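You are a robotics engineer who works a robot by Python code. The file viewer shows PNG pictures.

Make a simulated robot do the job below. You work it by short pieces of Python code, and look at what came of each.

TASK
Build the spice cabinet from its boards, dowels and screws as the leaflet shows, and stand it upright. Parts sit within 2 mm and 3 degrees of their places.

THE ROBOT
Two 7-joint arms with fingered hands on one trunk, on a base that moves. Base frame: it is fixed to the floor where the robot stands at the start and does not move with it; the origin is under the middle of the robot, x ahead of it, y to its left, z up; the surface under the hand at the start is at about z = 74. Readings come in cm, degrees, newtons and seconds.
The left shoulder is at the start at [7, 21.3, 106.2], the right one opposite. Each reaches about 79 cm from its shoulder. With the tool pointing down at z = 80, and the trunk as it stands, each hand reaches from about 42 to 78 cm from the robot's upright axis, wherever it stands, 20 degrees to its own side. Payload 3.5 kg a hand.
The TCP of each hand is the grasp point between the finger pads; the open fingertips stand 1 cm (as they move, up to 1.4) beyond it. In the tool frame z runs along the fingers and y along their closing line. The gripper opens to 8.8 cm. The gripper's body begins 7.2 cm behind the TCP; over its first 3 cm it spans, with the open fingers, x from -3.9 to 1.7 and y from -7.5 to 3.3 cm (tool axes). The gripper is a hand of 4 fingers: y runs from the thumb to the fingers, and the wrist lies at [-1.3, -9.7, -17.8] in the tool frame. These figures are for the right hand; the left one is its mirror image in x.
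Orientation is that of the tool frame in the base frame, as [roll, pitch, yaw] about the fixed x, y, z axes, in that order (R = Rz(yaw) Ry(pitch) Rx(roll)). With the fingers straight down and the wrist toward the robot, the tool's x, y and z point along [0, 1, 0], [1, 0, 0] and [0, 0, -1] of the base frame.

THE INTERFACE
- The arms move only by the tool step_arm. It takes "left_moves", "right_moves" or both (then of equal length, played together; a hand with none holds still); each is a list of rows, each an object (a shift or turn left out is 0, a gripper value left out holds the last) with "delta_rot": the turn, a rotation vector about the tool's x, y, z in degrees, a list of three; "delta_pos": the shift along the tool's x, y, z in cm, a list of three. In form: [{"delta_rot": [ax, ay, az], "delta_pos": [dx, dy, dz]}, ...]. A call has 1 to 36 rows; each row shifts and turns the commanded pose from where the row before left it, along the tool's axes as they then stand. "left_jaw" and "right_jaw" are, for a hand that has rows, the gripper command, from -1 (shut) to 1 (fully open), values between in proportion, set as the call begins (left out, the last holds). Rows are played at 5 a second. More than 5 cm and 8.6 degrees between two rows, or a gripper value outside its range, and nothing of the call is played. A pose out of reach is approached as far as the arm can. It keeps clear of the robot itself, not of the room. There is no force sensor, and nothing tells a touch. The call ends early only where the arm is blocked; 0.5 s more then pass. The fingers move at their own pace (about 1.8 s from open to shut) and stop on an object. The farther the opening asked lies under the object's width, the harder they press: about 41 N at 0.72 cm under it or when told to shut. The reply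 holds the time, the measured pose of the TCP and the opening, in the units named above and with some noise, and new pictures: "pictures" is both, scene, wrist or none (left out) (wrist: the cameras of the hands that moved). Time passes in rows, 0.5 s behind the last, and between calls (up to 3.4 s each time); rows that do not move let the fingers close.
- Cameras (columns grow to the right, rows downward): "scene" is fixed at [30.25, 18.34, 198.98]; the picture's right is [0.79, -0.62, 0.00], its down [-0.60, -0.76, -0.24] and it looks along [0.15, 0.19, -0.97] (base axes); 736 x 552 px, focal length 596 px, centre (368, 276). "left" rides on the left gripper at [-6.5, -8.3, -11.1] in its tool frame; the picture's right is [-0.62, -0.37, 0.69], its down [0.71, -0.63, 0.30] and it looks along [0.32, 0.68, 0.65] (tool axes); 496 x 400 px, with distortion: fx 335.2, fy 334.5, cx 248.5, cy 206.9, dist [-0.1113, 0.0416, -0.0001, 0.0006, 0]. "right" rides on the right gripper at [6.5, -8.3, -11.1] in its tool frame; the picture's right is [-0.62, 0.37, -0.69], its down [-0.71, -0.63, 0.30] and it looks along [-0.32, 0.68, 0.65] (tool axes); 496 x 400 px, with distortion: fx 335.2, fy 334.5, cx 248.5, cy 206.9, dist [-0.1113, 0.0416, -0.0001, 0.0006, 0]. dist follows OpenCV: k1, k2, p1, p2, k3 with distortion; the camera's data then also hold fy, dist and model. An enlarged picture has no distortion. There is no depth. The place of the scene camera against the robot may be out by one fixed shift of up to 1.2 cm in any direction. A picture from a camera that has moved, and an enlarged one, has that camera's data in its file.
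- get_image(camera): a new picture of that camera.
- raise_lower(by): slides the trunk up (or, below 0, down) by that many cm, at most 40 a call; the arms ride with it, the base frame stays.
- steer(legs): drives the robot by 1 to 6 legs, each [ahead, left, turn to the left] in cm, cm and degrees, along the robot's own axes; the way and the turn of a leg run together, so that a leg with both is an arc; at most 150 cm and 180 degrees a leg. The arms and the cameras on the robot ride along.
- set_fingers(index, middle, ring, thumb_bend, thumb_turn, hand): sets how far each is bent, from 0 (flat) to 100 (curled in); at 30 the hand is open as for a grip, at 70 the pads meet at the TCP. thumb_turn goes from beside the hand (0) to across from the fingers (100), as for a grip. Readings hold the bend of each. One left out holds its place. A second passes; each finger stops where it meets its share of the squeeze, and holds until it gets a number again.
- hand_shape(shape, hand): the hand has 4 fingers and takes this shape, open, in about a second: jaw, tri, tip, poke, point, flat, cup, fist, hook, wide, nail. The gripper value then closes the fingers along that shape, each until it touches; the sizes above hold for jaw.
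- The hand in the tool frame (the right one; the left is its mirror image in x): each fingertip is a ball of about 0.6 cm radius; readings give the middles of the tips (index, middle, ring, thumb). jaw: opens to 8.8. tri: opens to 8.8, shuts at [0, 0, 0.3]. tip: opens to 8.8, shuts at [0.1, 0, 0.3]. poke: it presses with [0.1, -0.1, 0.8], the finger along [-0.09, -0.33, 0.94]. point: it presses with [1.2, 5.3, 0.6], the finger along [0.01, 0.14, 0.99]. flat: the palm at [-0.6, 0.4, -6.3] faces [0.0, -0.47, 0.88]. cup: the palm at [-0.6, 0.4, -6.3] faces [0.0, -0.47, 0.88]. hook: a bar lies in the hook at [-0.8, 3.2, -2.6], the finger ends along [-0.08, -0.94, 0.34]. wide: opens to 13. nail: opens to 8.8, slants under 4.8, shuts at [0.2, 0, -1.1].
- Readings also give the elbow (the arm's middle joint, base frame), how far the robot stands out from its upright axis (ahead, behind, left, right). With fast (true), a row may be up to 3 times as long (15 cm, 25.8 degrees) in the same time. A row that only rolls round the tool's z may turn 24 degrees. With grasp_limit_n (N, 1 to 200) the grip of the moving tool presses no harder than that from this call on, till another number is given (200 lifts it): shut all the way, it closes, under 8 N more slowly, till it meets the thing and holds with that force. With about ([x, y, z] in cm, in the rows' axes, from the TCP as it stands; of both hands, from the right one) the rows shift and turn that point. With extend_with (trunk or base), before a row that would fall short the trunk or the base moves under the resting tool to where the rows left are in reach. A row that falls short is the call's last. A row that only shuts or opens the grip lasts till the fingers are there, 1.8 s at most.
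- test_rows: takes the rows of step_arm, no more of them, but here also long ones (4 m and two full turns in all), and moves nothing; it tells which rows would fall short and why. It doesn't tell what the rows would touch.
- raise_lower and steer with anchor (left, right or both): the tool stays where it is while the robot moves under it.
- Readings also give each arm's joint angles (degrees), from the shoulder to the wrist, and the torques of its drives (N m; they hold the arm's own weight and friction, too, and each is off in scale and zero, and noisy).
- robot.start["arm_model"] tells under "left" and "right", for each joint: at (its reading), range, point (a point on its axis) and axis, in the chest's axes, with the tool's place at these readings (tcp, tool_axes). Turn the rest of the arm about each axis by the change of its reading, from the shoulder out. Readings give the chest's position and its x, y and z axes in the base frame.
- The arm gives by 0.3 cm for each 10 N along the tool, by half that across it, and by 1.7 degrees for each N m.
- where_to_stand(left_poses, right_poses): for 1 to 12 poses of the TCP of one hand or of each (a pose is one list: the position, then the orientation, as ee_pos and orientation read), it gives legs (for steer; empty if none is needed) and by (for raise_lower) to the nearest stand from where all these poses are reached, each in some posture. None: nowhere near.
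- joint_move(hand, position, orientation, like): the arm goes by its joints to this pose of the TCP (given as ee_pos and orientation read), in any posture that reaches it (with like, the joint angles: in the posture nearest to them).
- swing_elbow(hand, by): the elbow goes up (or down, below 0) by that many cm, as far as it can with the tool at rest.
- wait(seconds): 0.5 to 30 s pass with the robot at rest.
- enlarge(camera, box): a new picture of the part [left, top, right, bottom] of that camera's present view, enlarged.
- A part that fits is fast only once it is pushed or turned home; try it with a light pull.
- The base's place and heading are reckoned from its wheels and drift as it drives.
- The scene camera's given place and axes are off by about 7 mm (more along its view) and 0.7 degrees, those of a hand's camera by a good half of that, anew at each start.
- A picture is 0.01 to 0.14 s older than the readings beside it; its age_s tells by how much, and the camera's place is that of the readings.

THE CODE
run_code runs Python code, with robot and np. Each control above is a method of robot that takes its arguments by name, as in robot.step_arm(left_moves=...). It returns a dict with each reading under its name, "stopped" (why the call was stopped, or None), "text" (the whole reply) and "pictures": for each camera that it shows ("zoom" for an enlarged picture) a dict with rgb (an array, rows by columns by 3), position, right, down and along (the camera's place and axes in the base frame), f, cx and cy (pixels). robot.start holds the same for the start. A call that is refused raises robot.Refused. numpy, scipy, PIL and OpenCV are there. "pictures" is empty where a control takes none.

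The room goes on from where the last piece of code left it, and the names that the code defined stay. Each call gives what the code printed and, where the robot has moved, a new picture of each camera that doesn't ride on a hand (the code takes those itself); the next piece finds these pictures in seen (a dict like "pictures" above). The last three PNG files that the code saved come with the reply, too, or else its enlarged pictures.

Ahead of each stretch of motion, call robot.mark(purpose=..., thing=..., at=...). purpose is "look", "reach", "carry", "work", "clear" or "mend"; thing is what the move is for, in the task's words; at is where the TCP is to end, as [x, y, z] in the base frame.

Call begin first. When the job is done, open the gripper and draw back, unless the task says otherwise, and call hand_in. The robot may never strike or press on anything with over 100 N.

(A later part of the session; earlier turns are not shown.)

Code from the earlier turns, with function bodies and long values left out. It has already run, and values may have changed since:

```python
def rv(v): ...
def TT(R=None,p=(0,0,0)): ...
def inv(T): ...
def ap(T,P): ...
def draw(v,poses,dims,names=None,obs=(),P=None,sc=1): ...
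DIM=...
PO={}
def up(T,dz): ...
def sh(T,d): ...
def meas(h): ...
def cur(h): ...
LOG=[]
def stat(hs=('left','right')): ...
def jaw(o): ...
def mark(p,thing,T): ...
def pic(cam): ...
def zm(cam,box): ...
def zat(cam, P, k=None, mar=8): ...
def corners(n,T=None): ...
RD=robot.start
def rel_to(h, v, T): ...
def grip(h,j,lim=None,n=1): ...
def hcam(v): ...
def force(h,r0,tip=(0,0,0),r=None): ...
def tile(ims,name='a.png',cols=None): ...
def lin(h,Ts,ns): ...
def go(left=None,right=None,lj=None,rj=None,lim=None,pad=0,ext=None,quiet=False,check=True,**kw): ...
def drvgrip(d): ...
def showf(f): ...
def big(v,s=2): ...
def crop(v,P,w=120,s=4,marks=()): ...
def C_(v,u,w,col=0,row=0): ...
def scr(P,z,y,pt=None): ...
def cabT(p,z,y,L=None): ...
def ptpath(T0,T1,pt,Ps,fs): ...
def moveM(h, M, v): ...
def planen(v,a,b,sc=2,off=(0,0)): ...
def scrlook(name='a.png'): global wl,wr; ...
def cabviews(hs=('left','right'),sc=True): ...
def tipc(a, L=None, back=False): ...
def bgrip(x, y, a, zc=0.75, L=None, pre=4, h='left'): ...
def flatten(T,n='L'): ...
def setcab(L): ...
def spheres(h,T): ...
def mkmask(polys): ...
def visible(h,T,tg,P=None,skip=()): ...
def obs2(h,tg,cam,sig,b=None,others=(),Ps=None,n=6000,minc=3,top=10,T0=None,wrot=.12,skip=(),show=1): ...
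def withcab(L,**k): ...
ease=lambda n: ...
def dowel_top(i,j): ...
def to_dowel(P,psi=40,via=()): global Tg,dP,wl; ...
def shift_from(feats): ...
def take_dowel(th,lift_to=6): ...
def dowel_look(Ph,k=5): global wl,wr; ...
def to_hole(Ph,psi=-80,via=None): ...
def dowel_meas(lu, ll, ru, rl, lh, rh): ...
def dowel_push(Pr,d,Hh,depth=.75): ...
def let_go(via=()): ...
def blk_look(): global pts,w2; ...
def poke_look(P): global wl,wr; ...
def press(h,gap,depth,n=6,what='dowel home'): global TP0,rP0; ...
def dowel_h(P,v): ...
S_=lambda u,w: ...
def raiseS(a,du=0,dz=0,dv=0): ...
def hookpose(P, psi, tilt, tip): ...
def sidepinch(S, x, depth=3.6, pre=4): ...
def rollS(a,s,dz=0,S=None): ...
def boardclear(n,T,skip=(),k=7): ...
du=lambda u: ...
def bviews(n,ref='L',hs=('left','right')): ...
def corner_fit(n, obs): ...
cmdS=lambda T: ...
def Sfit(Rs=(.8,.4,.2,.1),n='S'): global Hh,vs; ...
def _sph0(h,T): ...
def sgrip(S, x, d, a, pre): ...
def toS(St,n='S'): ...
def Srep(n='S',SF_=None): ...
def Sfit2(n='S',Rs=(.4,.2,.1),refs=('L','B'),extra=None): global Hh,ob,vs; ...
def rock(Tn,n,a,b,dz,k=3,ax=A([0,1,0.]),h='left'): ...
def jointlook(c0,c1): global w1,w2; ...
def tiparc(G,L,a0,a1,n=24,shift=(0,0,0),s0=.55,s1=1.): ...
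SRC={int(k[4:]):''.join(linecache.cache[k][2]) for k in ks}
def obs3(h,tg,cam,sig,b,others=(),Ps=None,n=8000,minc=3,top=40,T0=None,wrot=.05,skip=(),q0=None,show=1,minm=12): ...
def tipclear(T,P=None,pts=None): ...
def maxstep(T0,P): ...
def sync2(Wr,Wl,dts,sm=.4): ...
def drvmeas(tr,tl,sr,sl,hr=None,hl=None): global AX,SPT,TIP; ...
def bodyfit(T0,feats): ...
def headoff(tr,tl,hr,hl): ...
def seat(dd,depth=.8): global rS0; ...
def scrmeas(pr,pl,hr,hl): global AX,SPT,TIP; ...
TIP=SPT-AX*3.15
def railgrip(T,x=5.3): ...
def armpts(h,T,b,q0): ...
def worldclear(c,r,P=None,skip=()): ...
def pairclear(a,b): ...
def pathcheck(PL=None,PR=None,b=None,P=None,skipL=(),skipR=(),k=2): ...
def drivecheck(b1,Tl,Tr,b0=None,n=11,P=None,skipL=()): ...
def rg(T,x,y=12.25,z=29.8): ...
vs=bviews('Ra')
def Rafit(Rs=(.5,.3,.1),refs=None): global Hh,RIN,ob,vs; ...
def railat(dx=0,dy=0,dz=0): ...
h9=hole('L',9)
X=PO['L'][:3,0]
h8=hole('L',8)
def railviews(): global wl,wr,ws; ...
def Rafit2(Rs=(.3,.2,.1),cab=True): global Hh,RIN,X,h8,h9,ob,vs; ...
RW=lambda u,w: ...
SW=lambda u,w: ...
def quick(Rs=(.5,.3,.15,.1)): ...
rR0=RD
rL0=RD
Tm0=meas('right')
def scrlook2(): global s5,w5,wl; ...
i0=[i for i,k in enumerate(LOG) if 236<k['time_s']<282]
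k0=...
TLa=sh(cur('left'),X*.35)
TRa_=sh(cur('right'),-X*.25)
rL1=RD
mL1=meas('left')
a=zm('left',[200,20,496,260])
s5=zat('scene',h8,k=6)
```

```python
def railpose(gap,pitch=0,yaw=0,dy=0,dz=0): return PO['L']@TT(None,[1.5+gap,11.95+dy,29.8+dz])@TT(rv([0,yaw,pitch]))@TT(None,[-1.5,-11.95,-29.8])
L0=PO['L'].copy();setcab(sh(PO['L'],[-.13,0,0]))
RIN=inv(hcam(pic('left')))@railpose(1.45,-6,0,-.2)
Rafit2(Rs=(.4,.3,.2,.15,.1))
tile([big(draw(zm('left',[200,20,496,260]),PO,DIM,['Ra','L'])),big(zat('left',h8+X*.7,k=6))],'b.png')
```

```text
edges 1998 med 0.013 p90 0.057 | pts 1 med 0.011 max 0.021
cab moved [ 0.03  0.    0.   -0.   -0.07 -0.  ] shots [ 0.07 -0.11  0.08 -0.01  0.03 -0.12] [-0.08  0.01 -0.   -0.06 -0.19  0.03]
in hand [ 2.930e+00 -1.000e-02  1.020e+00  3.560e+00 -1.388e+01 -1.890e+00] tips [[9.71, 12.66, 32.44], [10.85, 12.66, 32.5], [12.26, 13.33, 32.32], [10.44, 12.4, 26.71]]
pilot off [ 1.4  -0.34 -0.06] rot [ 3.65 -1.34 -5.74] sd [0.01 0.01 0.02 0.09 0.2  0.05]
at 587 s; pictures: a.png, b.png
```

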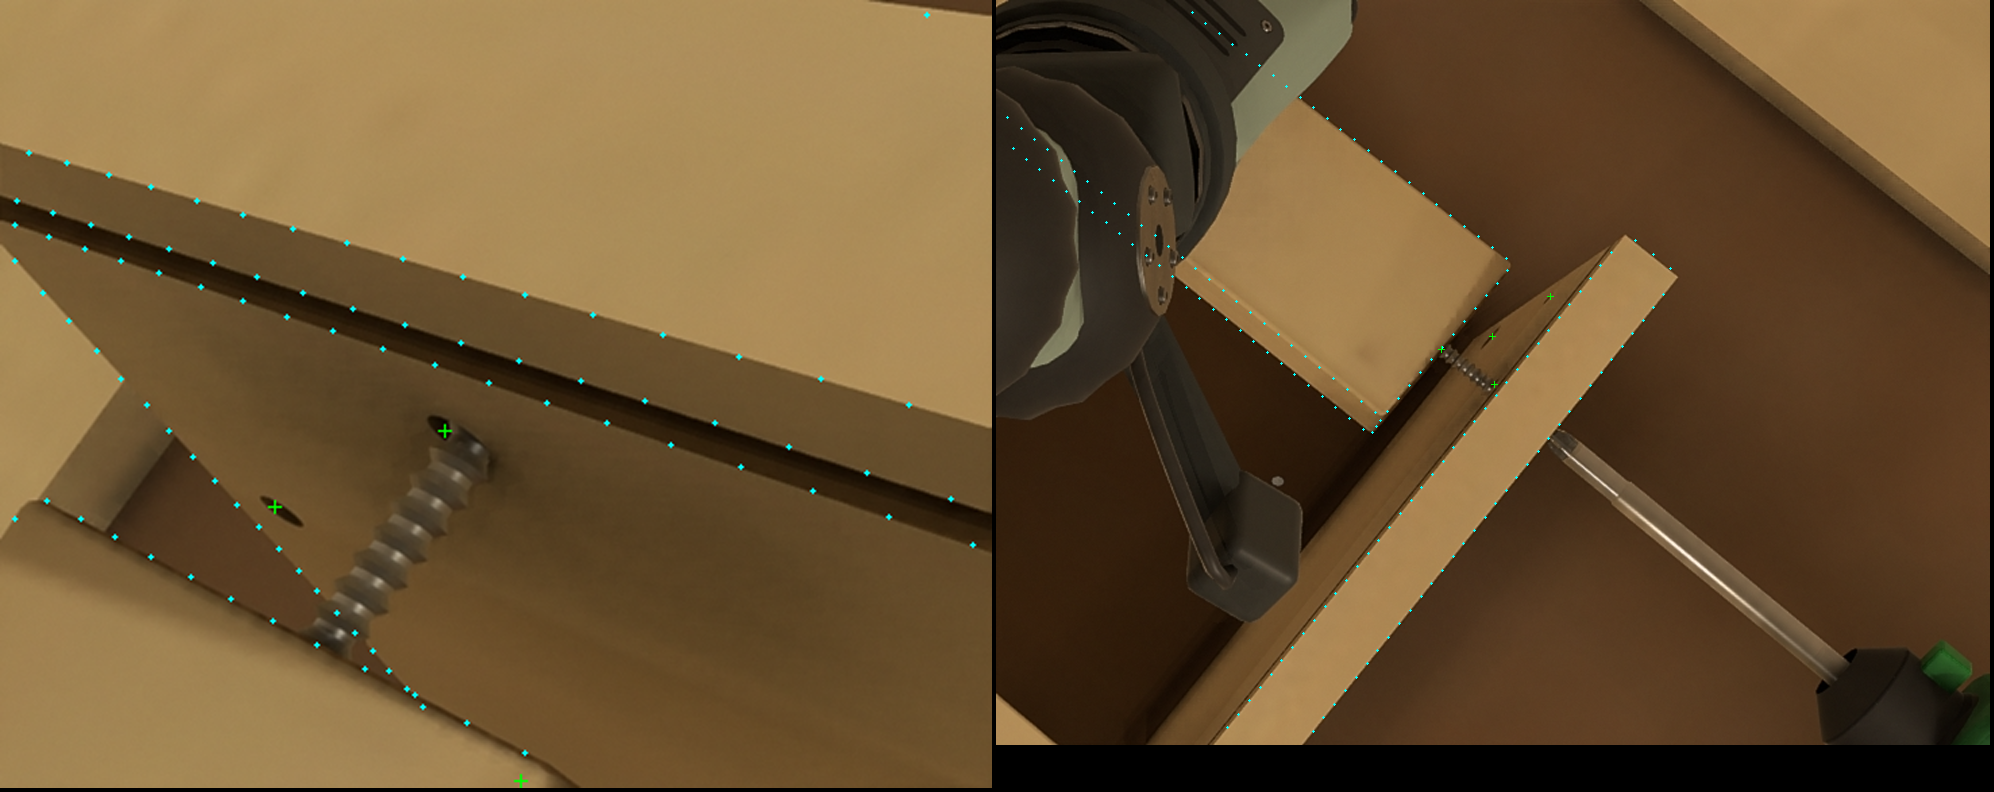

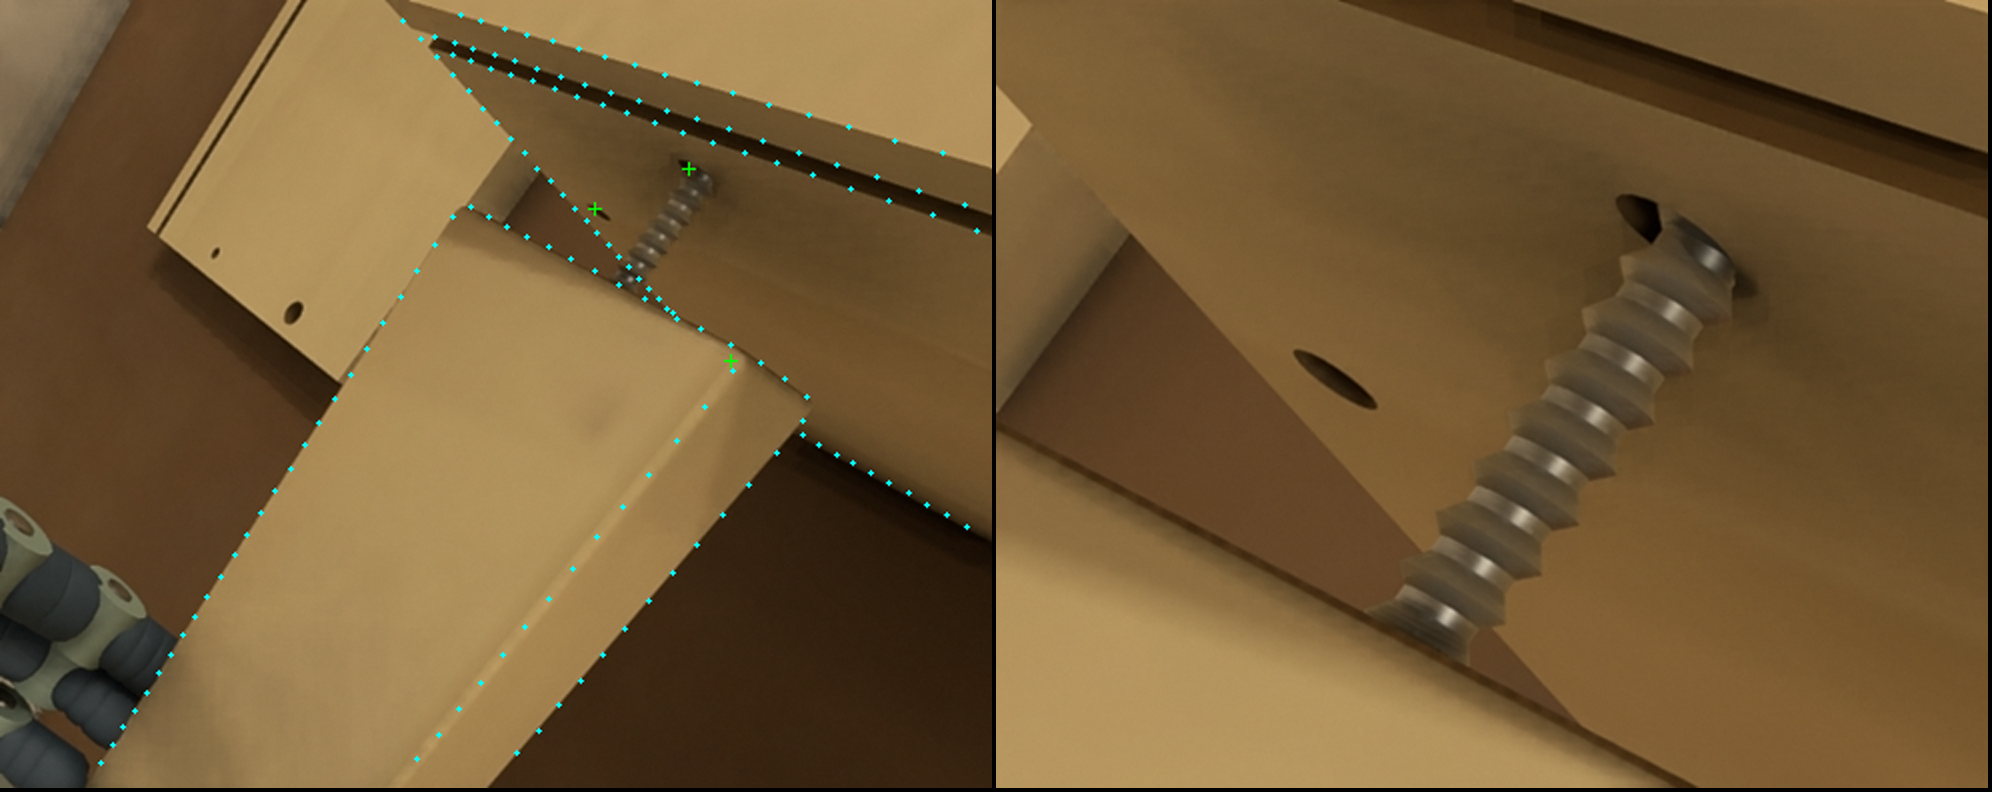

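```python
grip('left',jaw(6.3),200,n=4)
RIN=inv(hcam(pic('left')))@railpose(1.4,-9,-1,-.45)
tile([big(draw(pic('left'),{'Ra':railpose(1.4,-9,-1,-.45),'L':PO['L']},DIM)),draw(zat('scene',corners('Ra')),{'Ra':railpose(1.4,-9,-1,-.45),'L':PO['L']},DIM)],'b.png')
```

```text
left open 6.24 [[-0.49, 3.61, 0.35], [0.99, 3.74, 0.32], [2.28, 3.63, 0.03], [0.02, -3.9, 0.2]] [42.0, 42.0, 42.0, 42.0, 99.0]
at 589 s; pictures: scene, b.png
```

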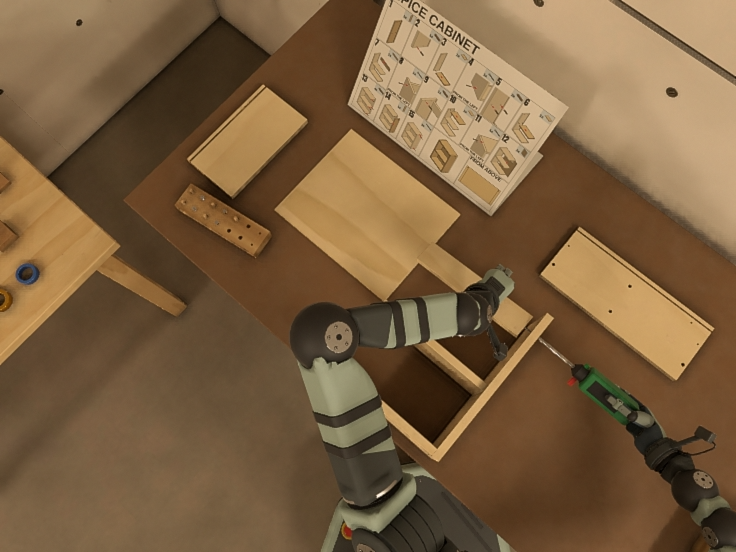

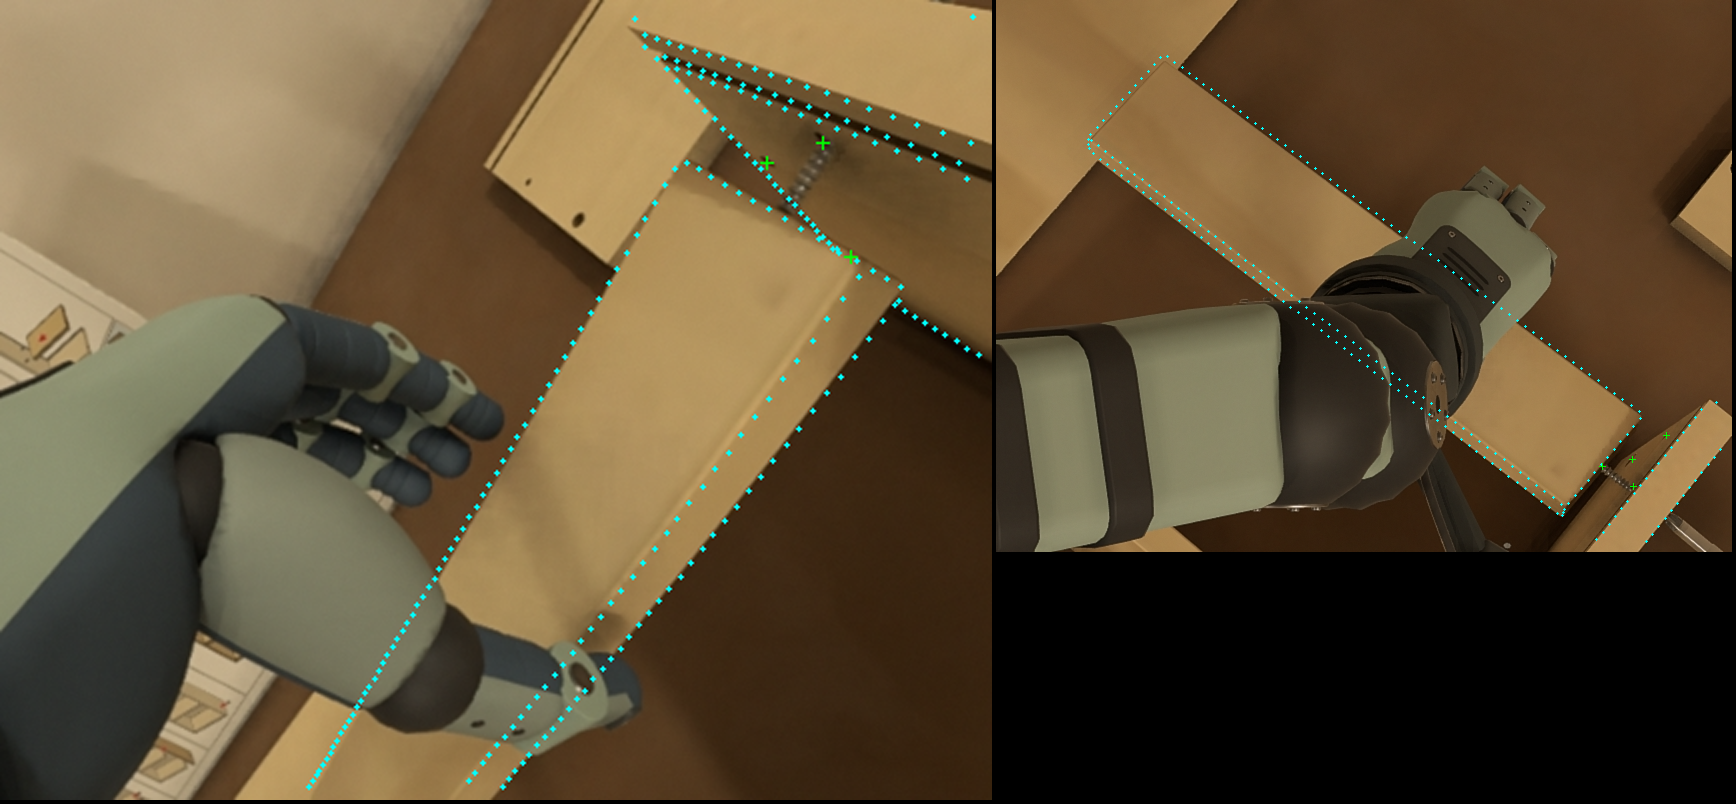

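```python
Rafit2(Rs=(.4,.3,.2,.15,.1),cab=False)
G=rel_to('left',vs[0],rg(PO['Ra'],12.8,11.95,29.8))
go(left=lin('left',[G],[4]),quiet=True)
a=pic('left');print(ap(inv(PO['Ra'])@hcam(a),RD['left_fingertips']).round(2))
grip('left',-1,200,n=7)
RIN=inv(hcam(pic('left')))@PO['Ra']
Rafit2(Rs=(.6,.4,.3,.2,.15,.1),cab=False)
```

```text
edges 2034 med 0.013 p90 0.054 | pts 1 med 0.003 max 0.023
cab moved [0. 0. 0. 0. 0. 0.] shots [ 0.06 -0.07  0.02 -0.01  0.   -0.  ] [-0.06  0.    0.05 -0.11 -0.28  0.02]
in hand [  2.84  -0.03   1.92   1.29 -17.51  -2.29] tips [[9.36, 13.14, 33.27], [10.8, 13.49, 33.45], [12.0, 14.05, 33.38], [10.14, 13.25, 25.78]]
pilot off [ 1.37 -0.46 -0.01] rot [ 1.65 -1.   -9.45] sd [0.01 0.01 0.02 0.1  0.21 0.05]
[[12.31 11.35 33.4 ]
 [13.79 11.25 33.53]
 [15.1  11.43 33.43]
 [12.87 11.46 25.89]]
left open 3.11 [[-0.6, 2.71, 0.27], [0.96, 2.77, 0.22], [2.3, 2.84, 0.02], [-0.01, -2.82, 0.31]] [51.0, 50.0, 50.0, 55.0, 100.0]
edges 1972 med 0.027 p90 0.077 | pts 1 med 0.008 max 0.024
cab moved [0. 0. 0. 0. 0. 0.] shots [ 0.01 -0.1   0.02 -0.06 -0.21 -0.08] [-0.13 -0.    0.01  0.07 -0.09  0.08]
in hand [ 0.21  0.12 -0.49  2.15 -0.52  0.25] tips [[12.25, 11.65, 32.42], [13.81, 11.58, 32.47], [15.16, 11.68, 32.52], [12.8, 11.36, 26.89]]
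pilot off [ 1.44 -0.36 -0.04] rot [  3.66  -1.75 -10.02] sd [0.01 0.01 0.02 0.08 0.19 0.05]
at 593 s; pictures: scene, a.png
```

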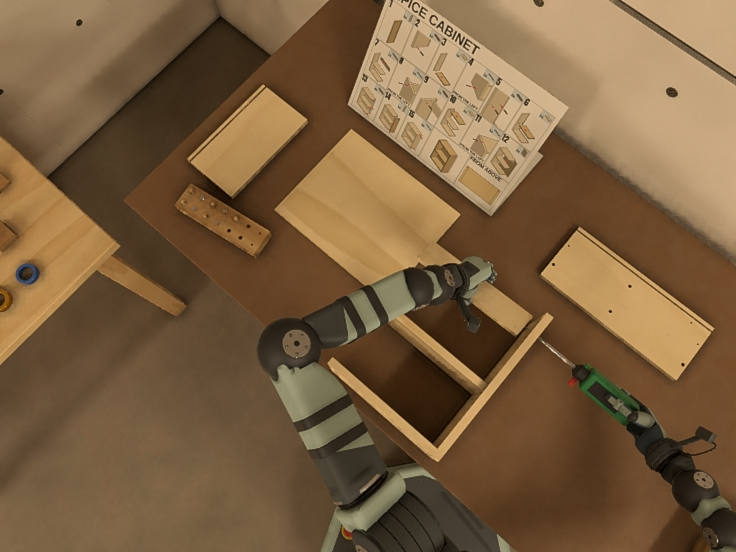

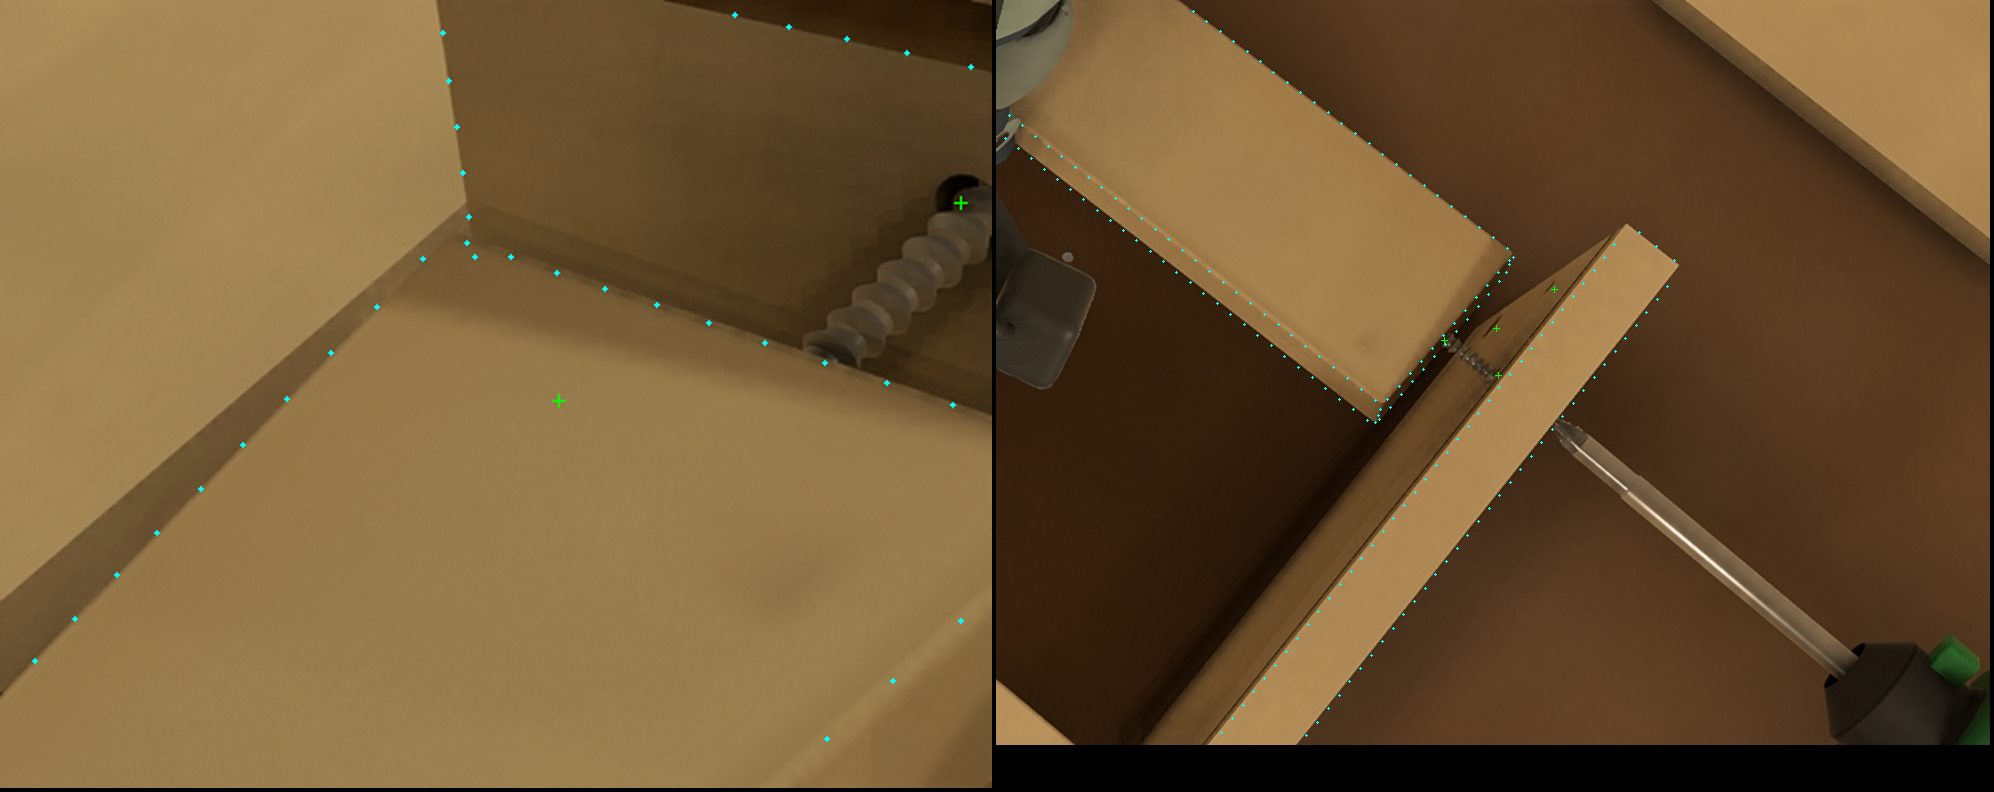

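```python
Tl1=toS(railpose(.95),'Ra');Tr1=sh(cur('right'),-X*.4)
mark('work','screw into the rail',sh(Tr1,X*1.5))
go(left=lin('left',[Tl1],[7]),right=lin('right',[Tr1],[7]),pad=2)
Rafit2(Rs=(.6,.4,.3,.2,.15,.1))
print('F right',force('right',rR0,TIP),'left',force('left',rL0))
w5=zat('right',h9-X*.8,k=6);s5=zat('scene',h9-X*1,k=6)
tile([big(w5),crop(s5,h9,w=160,s=3,marks=[h9-X*k for k in(0,1,2)])],'b.png')
```

```text
left t 595 p [66.78 14.04 85.79] dp [ 0.66  0.29 -0.05] dr [-0.17  0.1  -0.51] open 3.11 q [164, 75, 0, 115, 36, 14, -53] elb [ 34.  28. 116.]
right t 595 p [ 67.06 -16.46  85.89] dp [ 0.25  0.25 -0.2 ] dr [-0.18  0.13 -0.12] open 2.65 q [76, 26, 84, 88, 21, -6, 35] elb [ 43. -56. 103.]
edges 1954 med 0.014 p90 0.053 | pts 1 med 0.014 max 0.015
cab moved [0.   0.   0.03 0.   0.1  0.  ] shots [ 0.09 -0.12 -0.1  -0.02 -0.12 -0.23] [-0.04 -0.04  0.09  0.05 -0.04  0.06]
in hand [ 0.22  0.13 -0.45  1.66 -0.29  0.98] tips [[12.28, 11.67, 32.42], [13.84, 11.59, 32.45], [15.09, 11.74, 32.43], [12.81, 11.46, 26.84]]
pilot off [ 0.98 -0.03 -0.01] rot [-0.45 -0.59  0.04] sd [0.01 0.01 0.02 0.1  0.25 0.04]
F right [-1.2  2.3  0.3] left [ 1.  -4.5  1. ]
at 595 s; pictures: scene, a.png, b.png
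```

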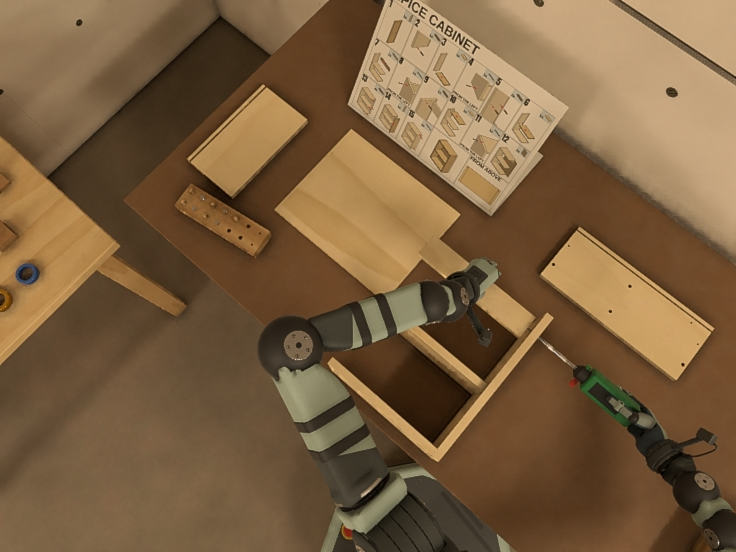

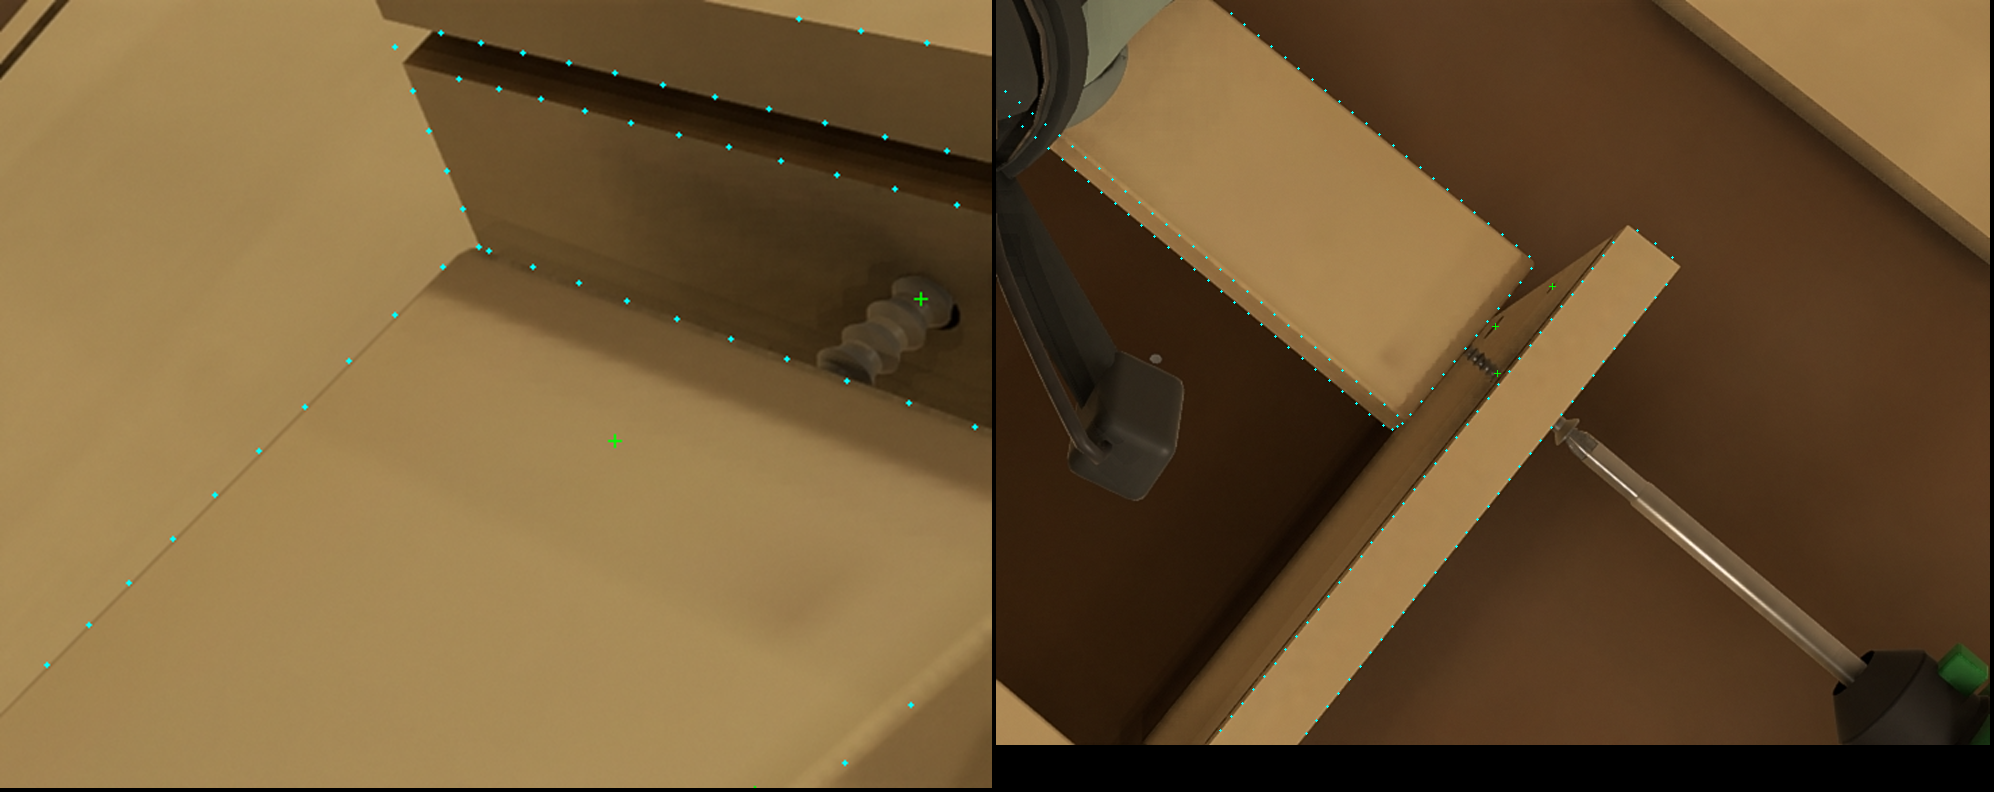

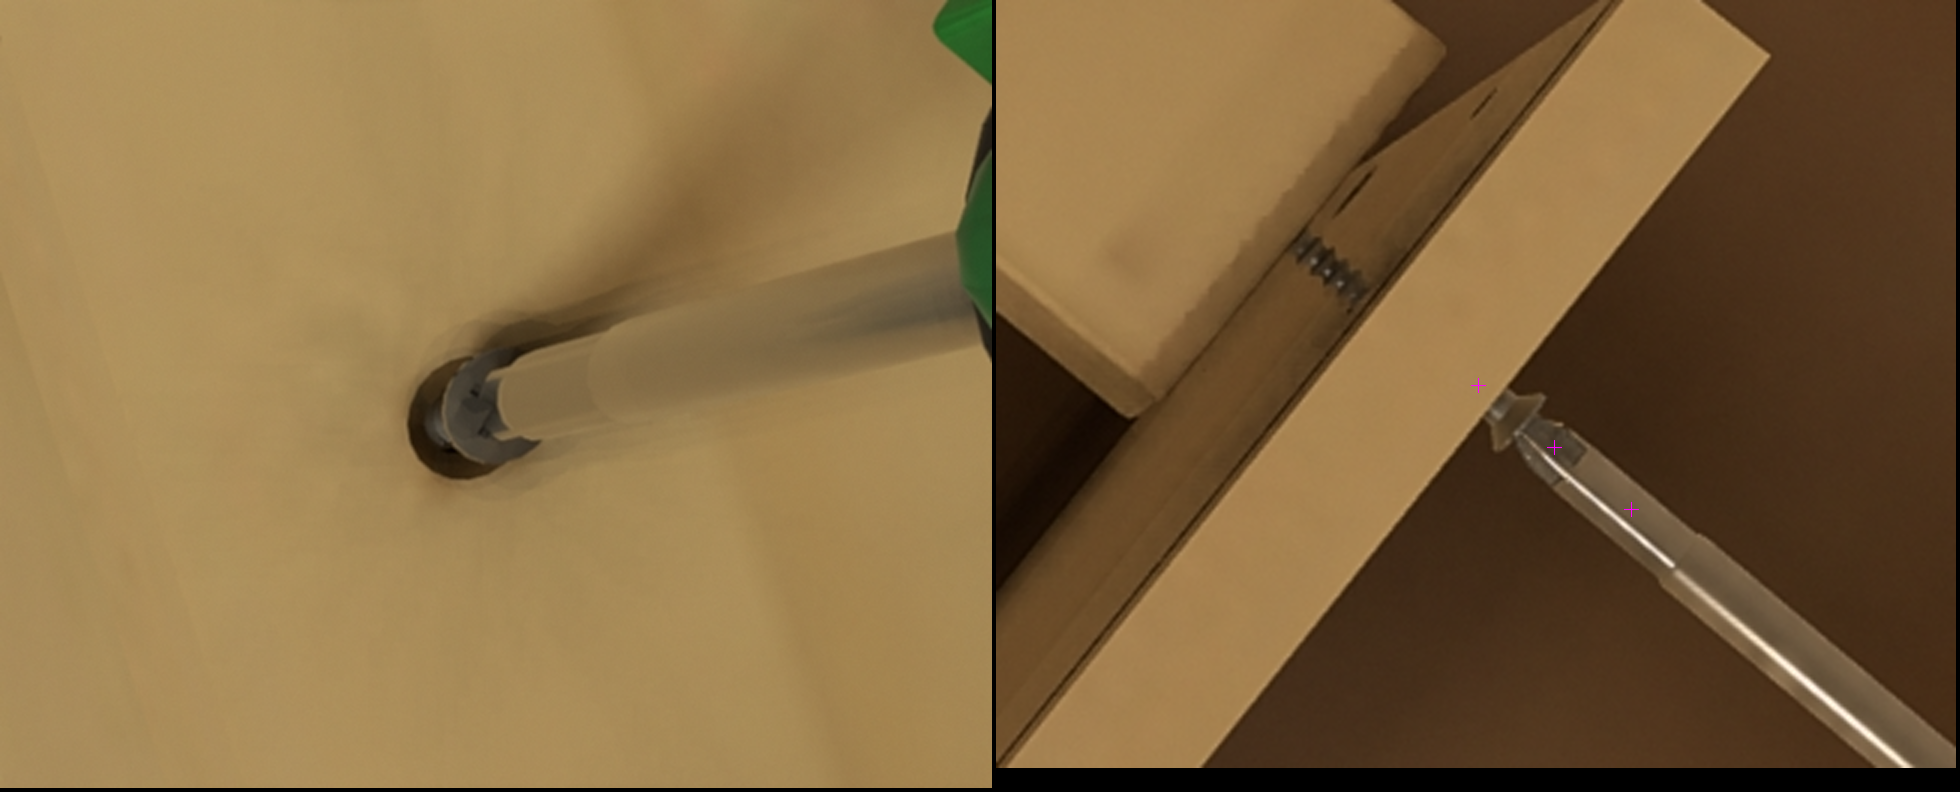

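```python
import inspect
print(type(SRC), len(SRC))
import re
def src(name):
    ks=list(SRC.items()) if isinstance(SRC,dict) else list(enumerate(SRC))
    for k,s in ks[::-1]:
        if not isinstance(s,str): s=''.join(s)
        m=re.search(r'^(def %s\(.*?)(?=^\S)'%name,s+'\nX',re.S|re.M)
        if m: return m.group(1)
        m=re.search(r'^(%s ?=.*)$'%name,s,re.M)
        if m: return m.group(1)
    return name+' ?'
for f in ['cur','meas','stat','took','pic','zm','zat','tiles','tile','draw','mark','jaw','crop','big','plan','test','sync','interp']:
    print(src(f))
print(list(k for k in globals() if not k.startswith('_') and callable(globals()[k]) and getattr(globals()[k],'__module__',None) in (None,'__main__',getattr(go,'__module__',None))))
```

```text
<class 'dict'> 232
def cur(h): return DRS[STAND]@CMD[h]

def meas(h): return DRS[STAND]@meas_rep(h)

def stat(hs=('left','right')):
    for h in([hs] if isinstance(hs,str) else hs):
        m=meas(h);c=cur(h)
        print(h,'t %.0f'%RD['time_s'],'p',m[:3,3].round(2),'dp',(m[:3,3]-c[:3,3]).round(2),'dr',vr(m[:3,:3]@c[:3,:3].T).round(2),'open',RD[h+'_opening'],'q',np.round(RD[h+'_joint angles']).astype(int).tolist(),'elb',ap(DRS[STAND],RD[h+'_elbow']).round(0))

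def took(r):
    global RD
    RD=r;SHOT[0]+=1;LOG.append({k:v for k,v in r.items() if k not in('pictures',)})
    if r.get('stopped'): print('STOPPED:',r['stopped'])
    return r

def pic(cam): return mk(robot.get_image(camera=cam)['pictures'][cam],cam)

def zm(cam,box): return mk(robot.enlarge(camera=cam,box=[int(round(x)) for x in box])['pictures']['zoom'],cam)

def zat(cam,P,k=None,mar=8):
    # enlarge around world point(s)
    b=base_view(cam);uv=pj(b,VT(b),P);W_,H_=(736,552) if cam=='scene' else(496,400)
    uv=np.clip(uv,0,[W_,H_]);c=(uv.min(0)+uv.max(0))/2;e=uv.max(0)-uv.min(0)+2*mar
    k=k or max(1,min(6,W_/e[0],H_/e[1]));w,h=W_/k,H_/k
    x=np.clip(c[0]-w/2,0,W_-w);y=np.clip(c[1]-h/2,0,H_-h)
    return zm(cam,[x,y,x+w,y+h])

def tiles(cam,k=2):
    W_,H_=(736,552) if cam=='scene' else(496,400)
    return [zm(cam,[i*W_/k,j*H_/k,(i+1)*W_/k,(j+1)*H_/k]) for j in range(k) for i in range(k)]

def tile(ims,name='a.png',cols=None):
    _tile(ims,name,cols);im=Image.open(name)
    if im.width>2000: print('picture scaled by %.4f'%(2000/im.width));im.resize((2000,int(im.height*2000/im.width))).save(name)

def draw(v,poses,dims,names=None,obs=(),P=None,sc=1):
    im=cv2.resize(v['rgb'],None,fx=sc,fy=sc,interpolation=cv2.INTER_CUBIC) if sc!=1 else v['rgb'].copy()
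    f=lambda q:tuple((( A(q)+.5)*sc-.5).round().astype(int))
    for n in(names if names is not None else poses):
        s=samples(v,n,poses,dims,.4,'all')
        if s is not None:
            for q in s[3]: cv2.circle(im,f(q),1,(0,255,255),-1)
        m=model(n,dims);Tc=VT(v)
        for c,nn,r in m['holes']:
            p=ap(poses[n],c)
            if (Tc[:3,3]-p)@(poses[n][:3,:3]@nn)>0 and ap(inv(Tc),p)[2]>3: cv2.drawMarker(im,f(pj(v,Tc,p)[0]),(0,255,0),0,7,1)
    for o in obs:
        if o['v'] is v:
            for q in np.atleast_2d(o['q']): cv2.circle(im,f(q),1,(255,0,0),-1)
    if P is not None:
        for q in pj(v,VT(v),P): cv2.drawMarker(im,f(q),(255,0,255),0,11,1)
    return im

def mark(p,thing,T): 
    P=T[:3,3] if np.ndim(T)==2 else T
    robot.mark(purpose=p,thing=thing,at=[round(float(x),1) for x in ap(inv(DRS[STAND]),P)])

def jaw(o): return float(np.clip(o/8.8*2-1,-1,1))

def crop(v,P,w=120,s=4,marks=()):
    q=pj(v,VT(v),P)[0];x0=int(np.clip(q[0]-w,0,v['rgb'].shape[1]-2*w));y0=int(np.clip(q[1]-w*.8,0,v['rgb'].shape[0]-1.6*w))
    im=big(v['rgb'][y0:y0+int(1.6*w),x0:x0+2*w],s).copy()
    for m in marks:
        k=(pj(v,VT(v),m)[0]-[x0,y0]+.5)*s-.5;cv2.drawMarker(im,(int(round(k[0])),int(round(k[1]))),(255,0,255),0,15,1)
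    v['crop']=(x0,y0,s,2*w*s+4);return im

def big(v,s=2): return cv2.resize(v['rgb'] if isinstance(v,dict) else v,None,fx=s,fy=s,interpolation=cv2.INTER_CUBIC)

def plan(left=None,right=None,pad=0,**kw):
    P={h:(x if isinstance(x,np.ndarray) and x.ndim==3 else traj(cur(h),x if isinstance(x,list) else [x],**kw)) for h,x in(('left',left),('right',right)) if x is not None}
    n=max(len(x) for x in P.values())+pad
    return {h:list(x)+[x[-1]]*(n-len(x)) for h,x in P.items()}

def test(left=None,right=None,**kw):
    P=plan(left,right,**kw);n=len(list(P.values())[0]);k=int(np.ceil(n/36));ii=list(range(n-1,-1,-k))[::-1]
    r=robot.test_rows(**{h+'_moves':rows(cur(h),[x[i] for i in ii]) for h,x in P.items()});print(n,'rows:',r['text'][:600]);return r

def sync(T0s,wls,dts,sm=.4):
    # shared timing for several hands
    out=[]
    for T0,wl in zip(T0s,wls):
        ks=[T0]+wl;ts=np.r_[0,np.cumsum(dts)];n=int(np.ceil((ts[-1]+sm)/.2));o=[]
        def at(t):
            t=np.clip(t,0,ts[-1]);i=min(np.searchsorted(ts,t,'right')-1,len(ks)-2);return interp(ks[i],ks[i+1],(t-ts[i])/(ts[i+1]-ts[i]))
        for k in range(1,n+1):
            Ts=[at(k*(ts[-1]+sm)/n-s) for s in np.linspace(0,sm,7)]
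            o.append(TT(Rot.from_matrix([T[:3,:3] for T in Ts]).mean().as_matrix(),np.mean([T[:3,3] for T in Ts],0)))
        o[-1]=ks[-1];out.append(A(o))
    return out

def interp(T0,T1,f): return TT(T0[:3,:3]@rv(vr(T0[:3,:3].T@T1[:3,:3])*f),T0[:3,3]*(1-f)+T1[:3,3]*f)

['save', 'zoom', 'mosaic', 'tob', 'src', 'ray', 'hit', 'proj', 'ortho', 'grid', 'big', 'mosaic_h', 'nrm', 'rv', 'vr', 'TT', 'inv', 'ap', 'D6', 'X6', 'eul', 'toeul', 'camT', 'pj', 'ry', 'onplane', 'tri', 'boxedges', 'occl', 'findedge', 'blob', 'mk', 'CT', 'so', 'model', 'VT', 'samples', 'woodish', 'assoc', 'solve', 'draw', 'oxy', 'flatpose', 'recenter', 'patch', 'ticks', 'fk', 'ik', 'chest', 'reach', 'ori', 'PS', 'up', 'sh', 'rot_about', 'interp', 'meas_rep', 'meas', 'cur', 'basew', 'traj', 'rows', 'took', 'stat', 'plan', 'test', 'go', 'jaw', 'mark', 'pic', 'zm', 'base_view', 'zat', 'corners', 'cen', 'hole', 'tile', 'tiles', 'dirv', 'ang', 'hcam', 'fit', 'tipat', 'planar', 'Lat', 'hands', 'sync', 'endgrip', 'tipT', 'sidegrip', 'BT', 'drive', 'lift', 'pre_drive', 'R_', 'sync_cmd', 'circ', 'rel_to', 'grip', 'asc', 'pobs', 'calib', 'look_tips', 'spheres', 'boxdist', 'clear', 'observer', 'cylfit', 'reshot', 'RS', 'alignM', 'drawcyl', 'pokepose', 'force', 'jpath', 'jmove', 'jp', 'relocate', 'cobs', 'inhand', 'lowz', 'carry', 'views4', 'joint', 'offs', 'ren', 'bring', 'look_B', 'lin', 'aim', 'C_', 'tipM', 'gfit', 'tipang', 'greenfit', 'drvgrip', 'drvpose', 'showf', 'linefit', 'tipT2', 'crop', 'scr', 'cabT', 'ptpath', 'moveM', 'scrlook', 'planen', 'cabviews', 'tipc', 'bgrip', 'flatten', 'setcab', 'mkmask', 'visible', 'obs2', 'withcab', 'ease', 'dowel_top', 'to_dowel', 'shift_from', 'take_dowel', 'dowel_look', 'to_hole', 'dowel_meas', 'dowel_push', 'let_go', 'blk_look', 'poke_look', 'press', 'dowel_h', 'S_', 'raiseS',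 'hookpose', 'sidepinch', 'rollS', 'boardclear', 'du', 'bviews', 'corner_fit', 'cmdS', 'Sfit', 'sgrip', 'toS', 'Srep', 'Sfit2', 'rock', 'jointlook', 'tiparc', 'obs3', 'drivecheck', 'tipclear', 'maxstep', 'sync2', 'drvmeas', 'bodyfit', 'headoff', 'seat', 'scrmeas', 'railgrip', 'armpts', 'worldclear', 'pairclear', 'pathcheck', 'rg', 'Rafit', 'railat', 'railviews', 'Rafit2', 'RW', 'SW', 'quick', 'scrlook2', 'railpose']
at 595 s; pictures: none, as the robot has not moved
```

```python
stat()
o=quick()
scrlook2()
sc=pic('scene');tile([big(sc,1),big(pic('right'),1),big(pic('left'),1)],'c.png')
print(X, PO['L'].round(3), TIP, h9)
```

```text
left t 595 p [66.78 14.04 85.79] dp [ 0.66  0.29 -0.05] dr [-0.17  0.1  -0.51] open 3.11 q [164, 75, 0, 115, 36, 14, -53] elb [ 34.  28. 116.]
right t 595 p [ 67.06 -16.46  85.89] dp [ 0.25  0.25 -0.2 ] dr [-0.18  0.13 -0.12] open 2.65 q [76, 26, 84, 88, 21, -6, 35] elb [ 43. -56. 103.]
594.9 off [ 0.98 -0.02 -0.  ] rot [-0.8 -0.5  0.1] thumb [0.04, -2.86, 0.27] [51.0, 50.0, 50.0, 58.0, 100.0] ring Y 11.68
F right [-1.2  2.3  0.3] left [ 1.  -4.5  1. ] adv 2.12 cmd 2.10 left moved [-0.24  0.83 -0.86] [[-0.6, 2.71, 0.27], [0.96, 2.77, 0.22], [2.2, 2.78, -0.03], [0.04, -2.86, 0.27]]
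[-9.12159850e-04  9.99999584e-01 -5.18908820e-17] [[-1.0000e-03 -0.0000e+00  1.0000e+00  3.6899e+01]
 [ 1.0000e+00 -0.0000e+00  1.0000e-03  3.2000e-01]
 [-0.0000e+00  1.0000e+00  0.0000e+00  7.3985e+01]
 [ 0.0000e+00  0.0000e+00  0.0000e+00  1.0000e+00]] [-0.73607059 -0.73926724 16.65210347] [66.69893098  0.346838   85.93455114]
at 595 s; pictures: a.png, b.png, c.png
```

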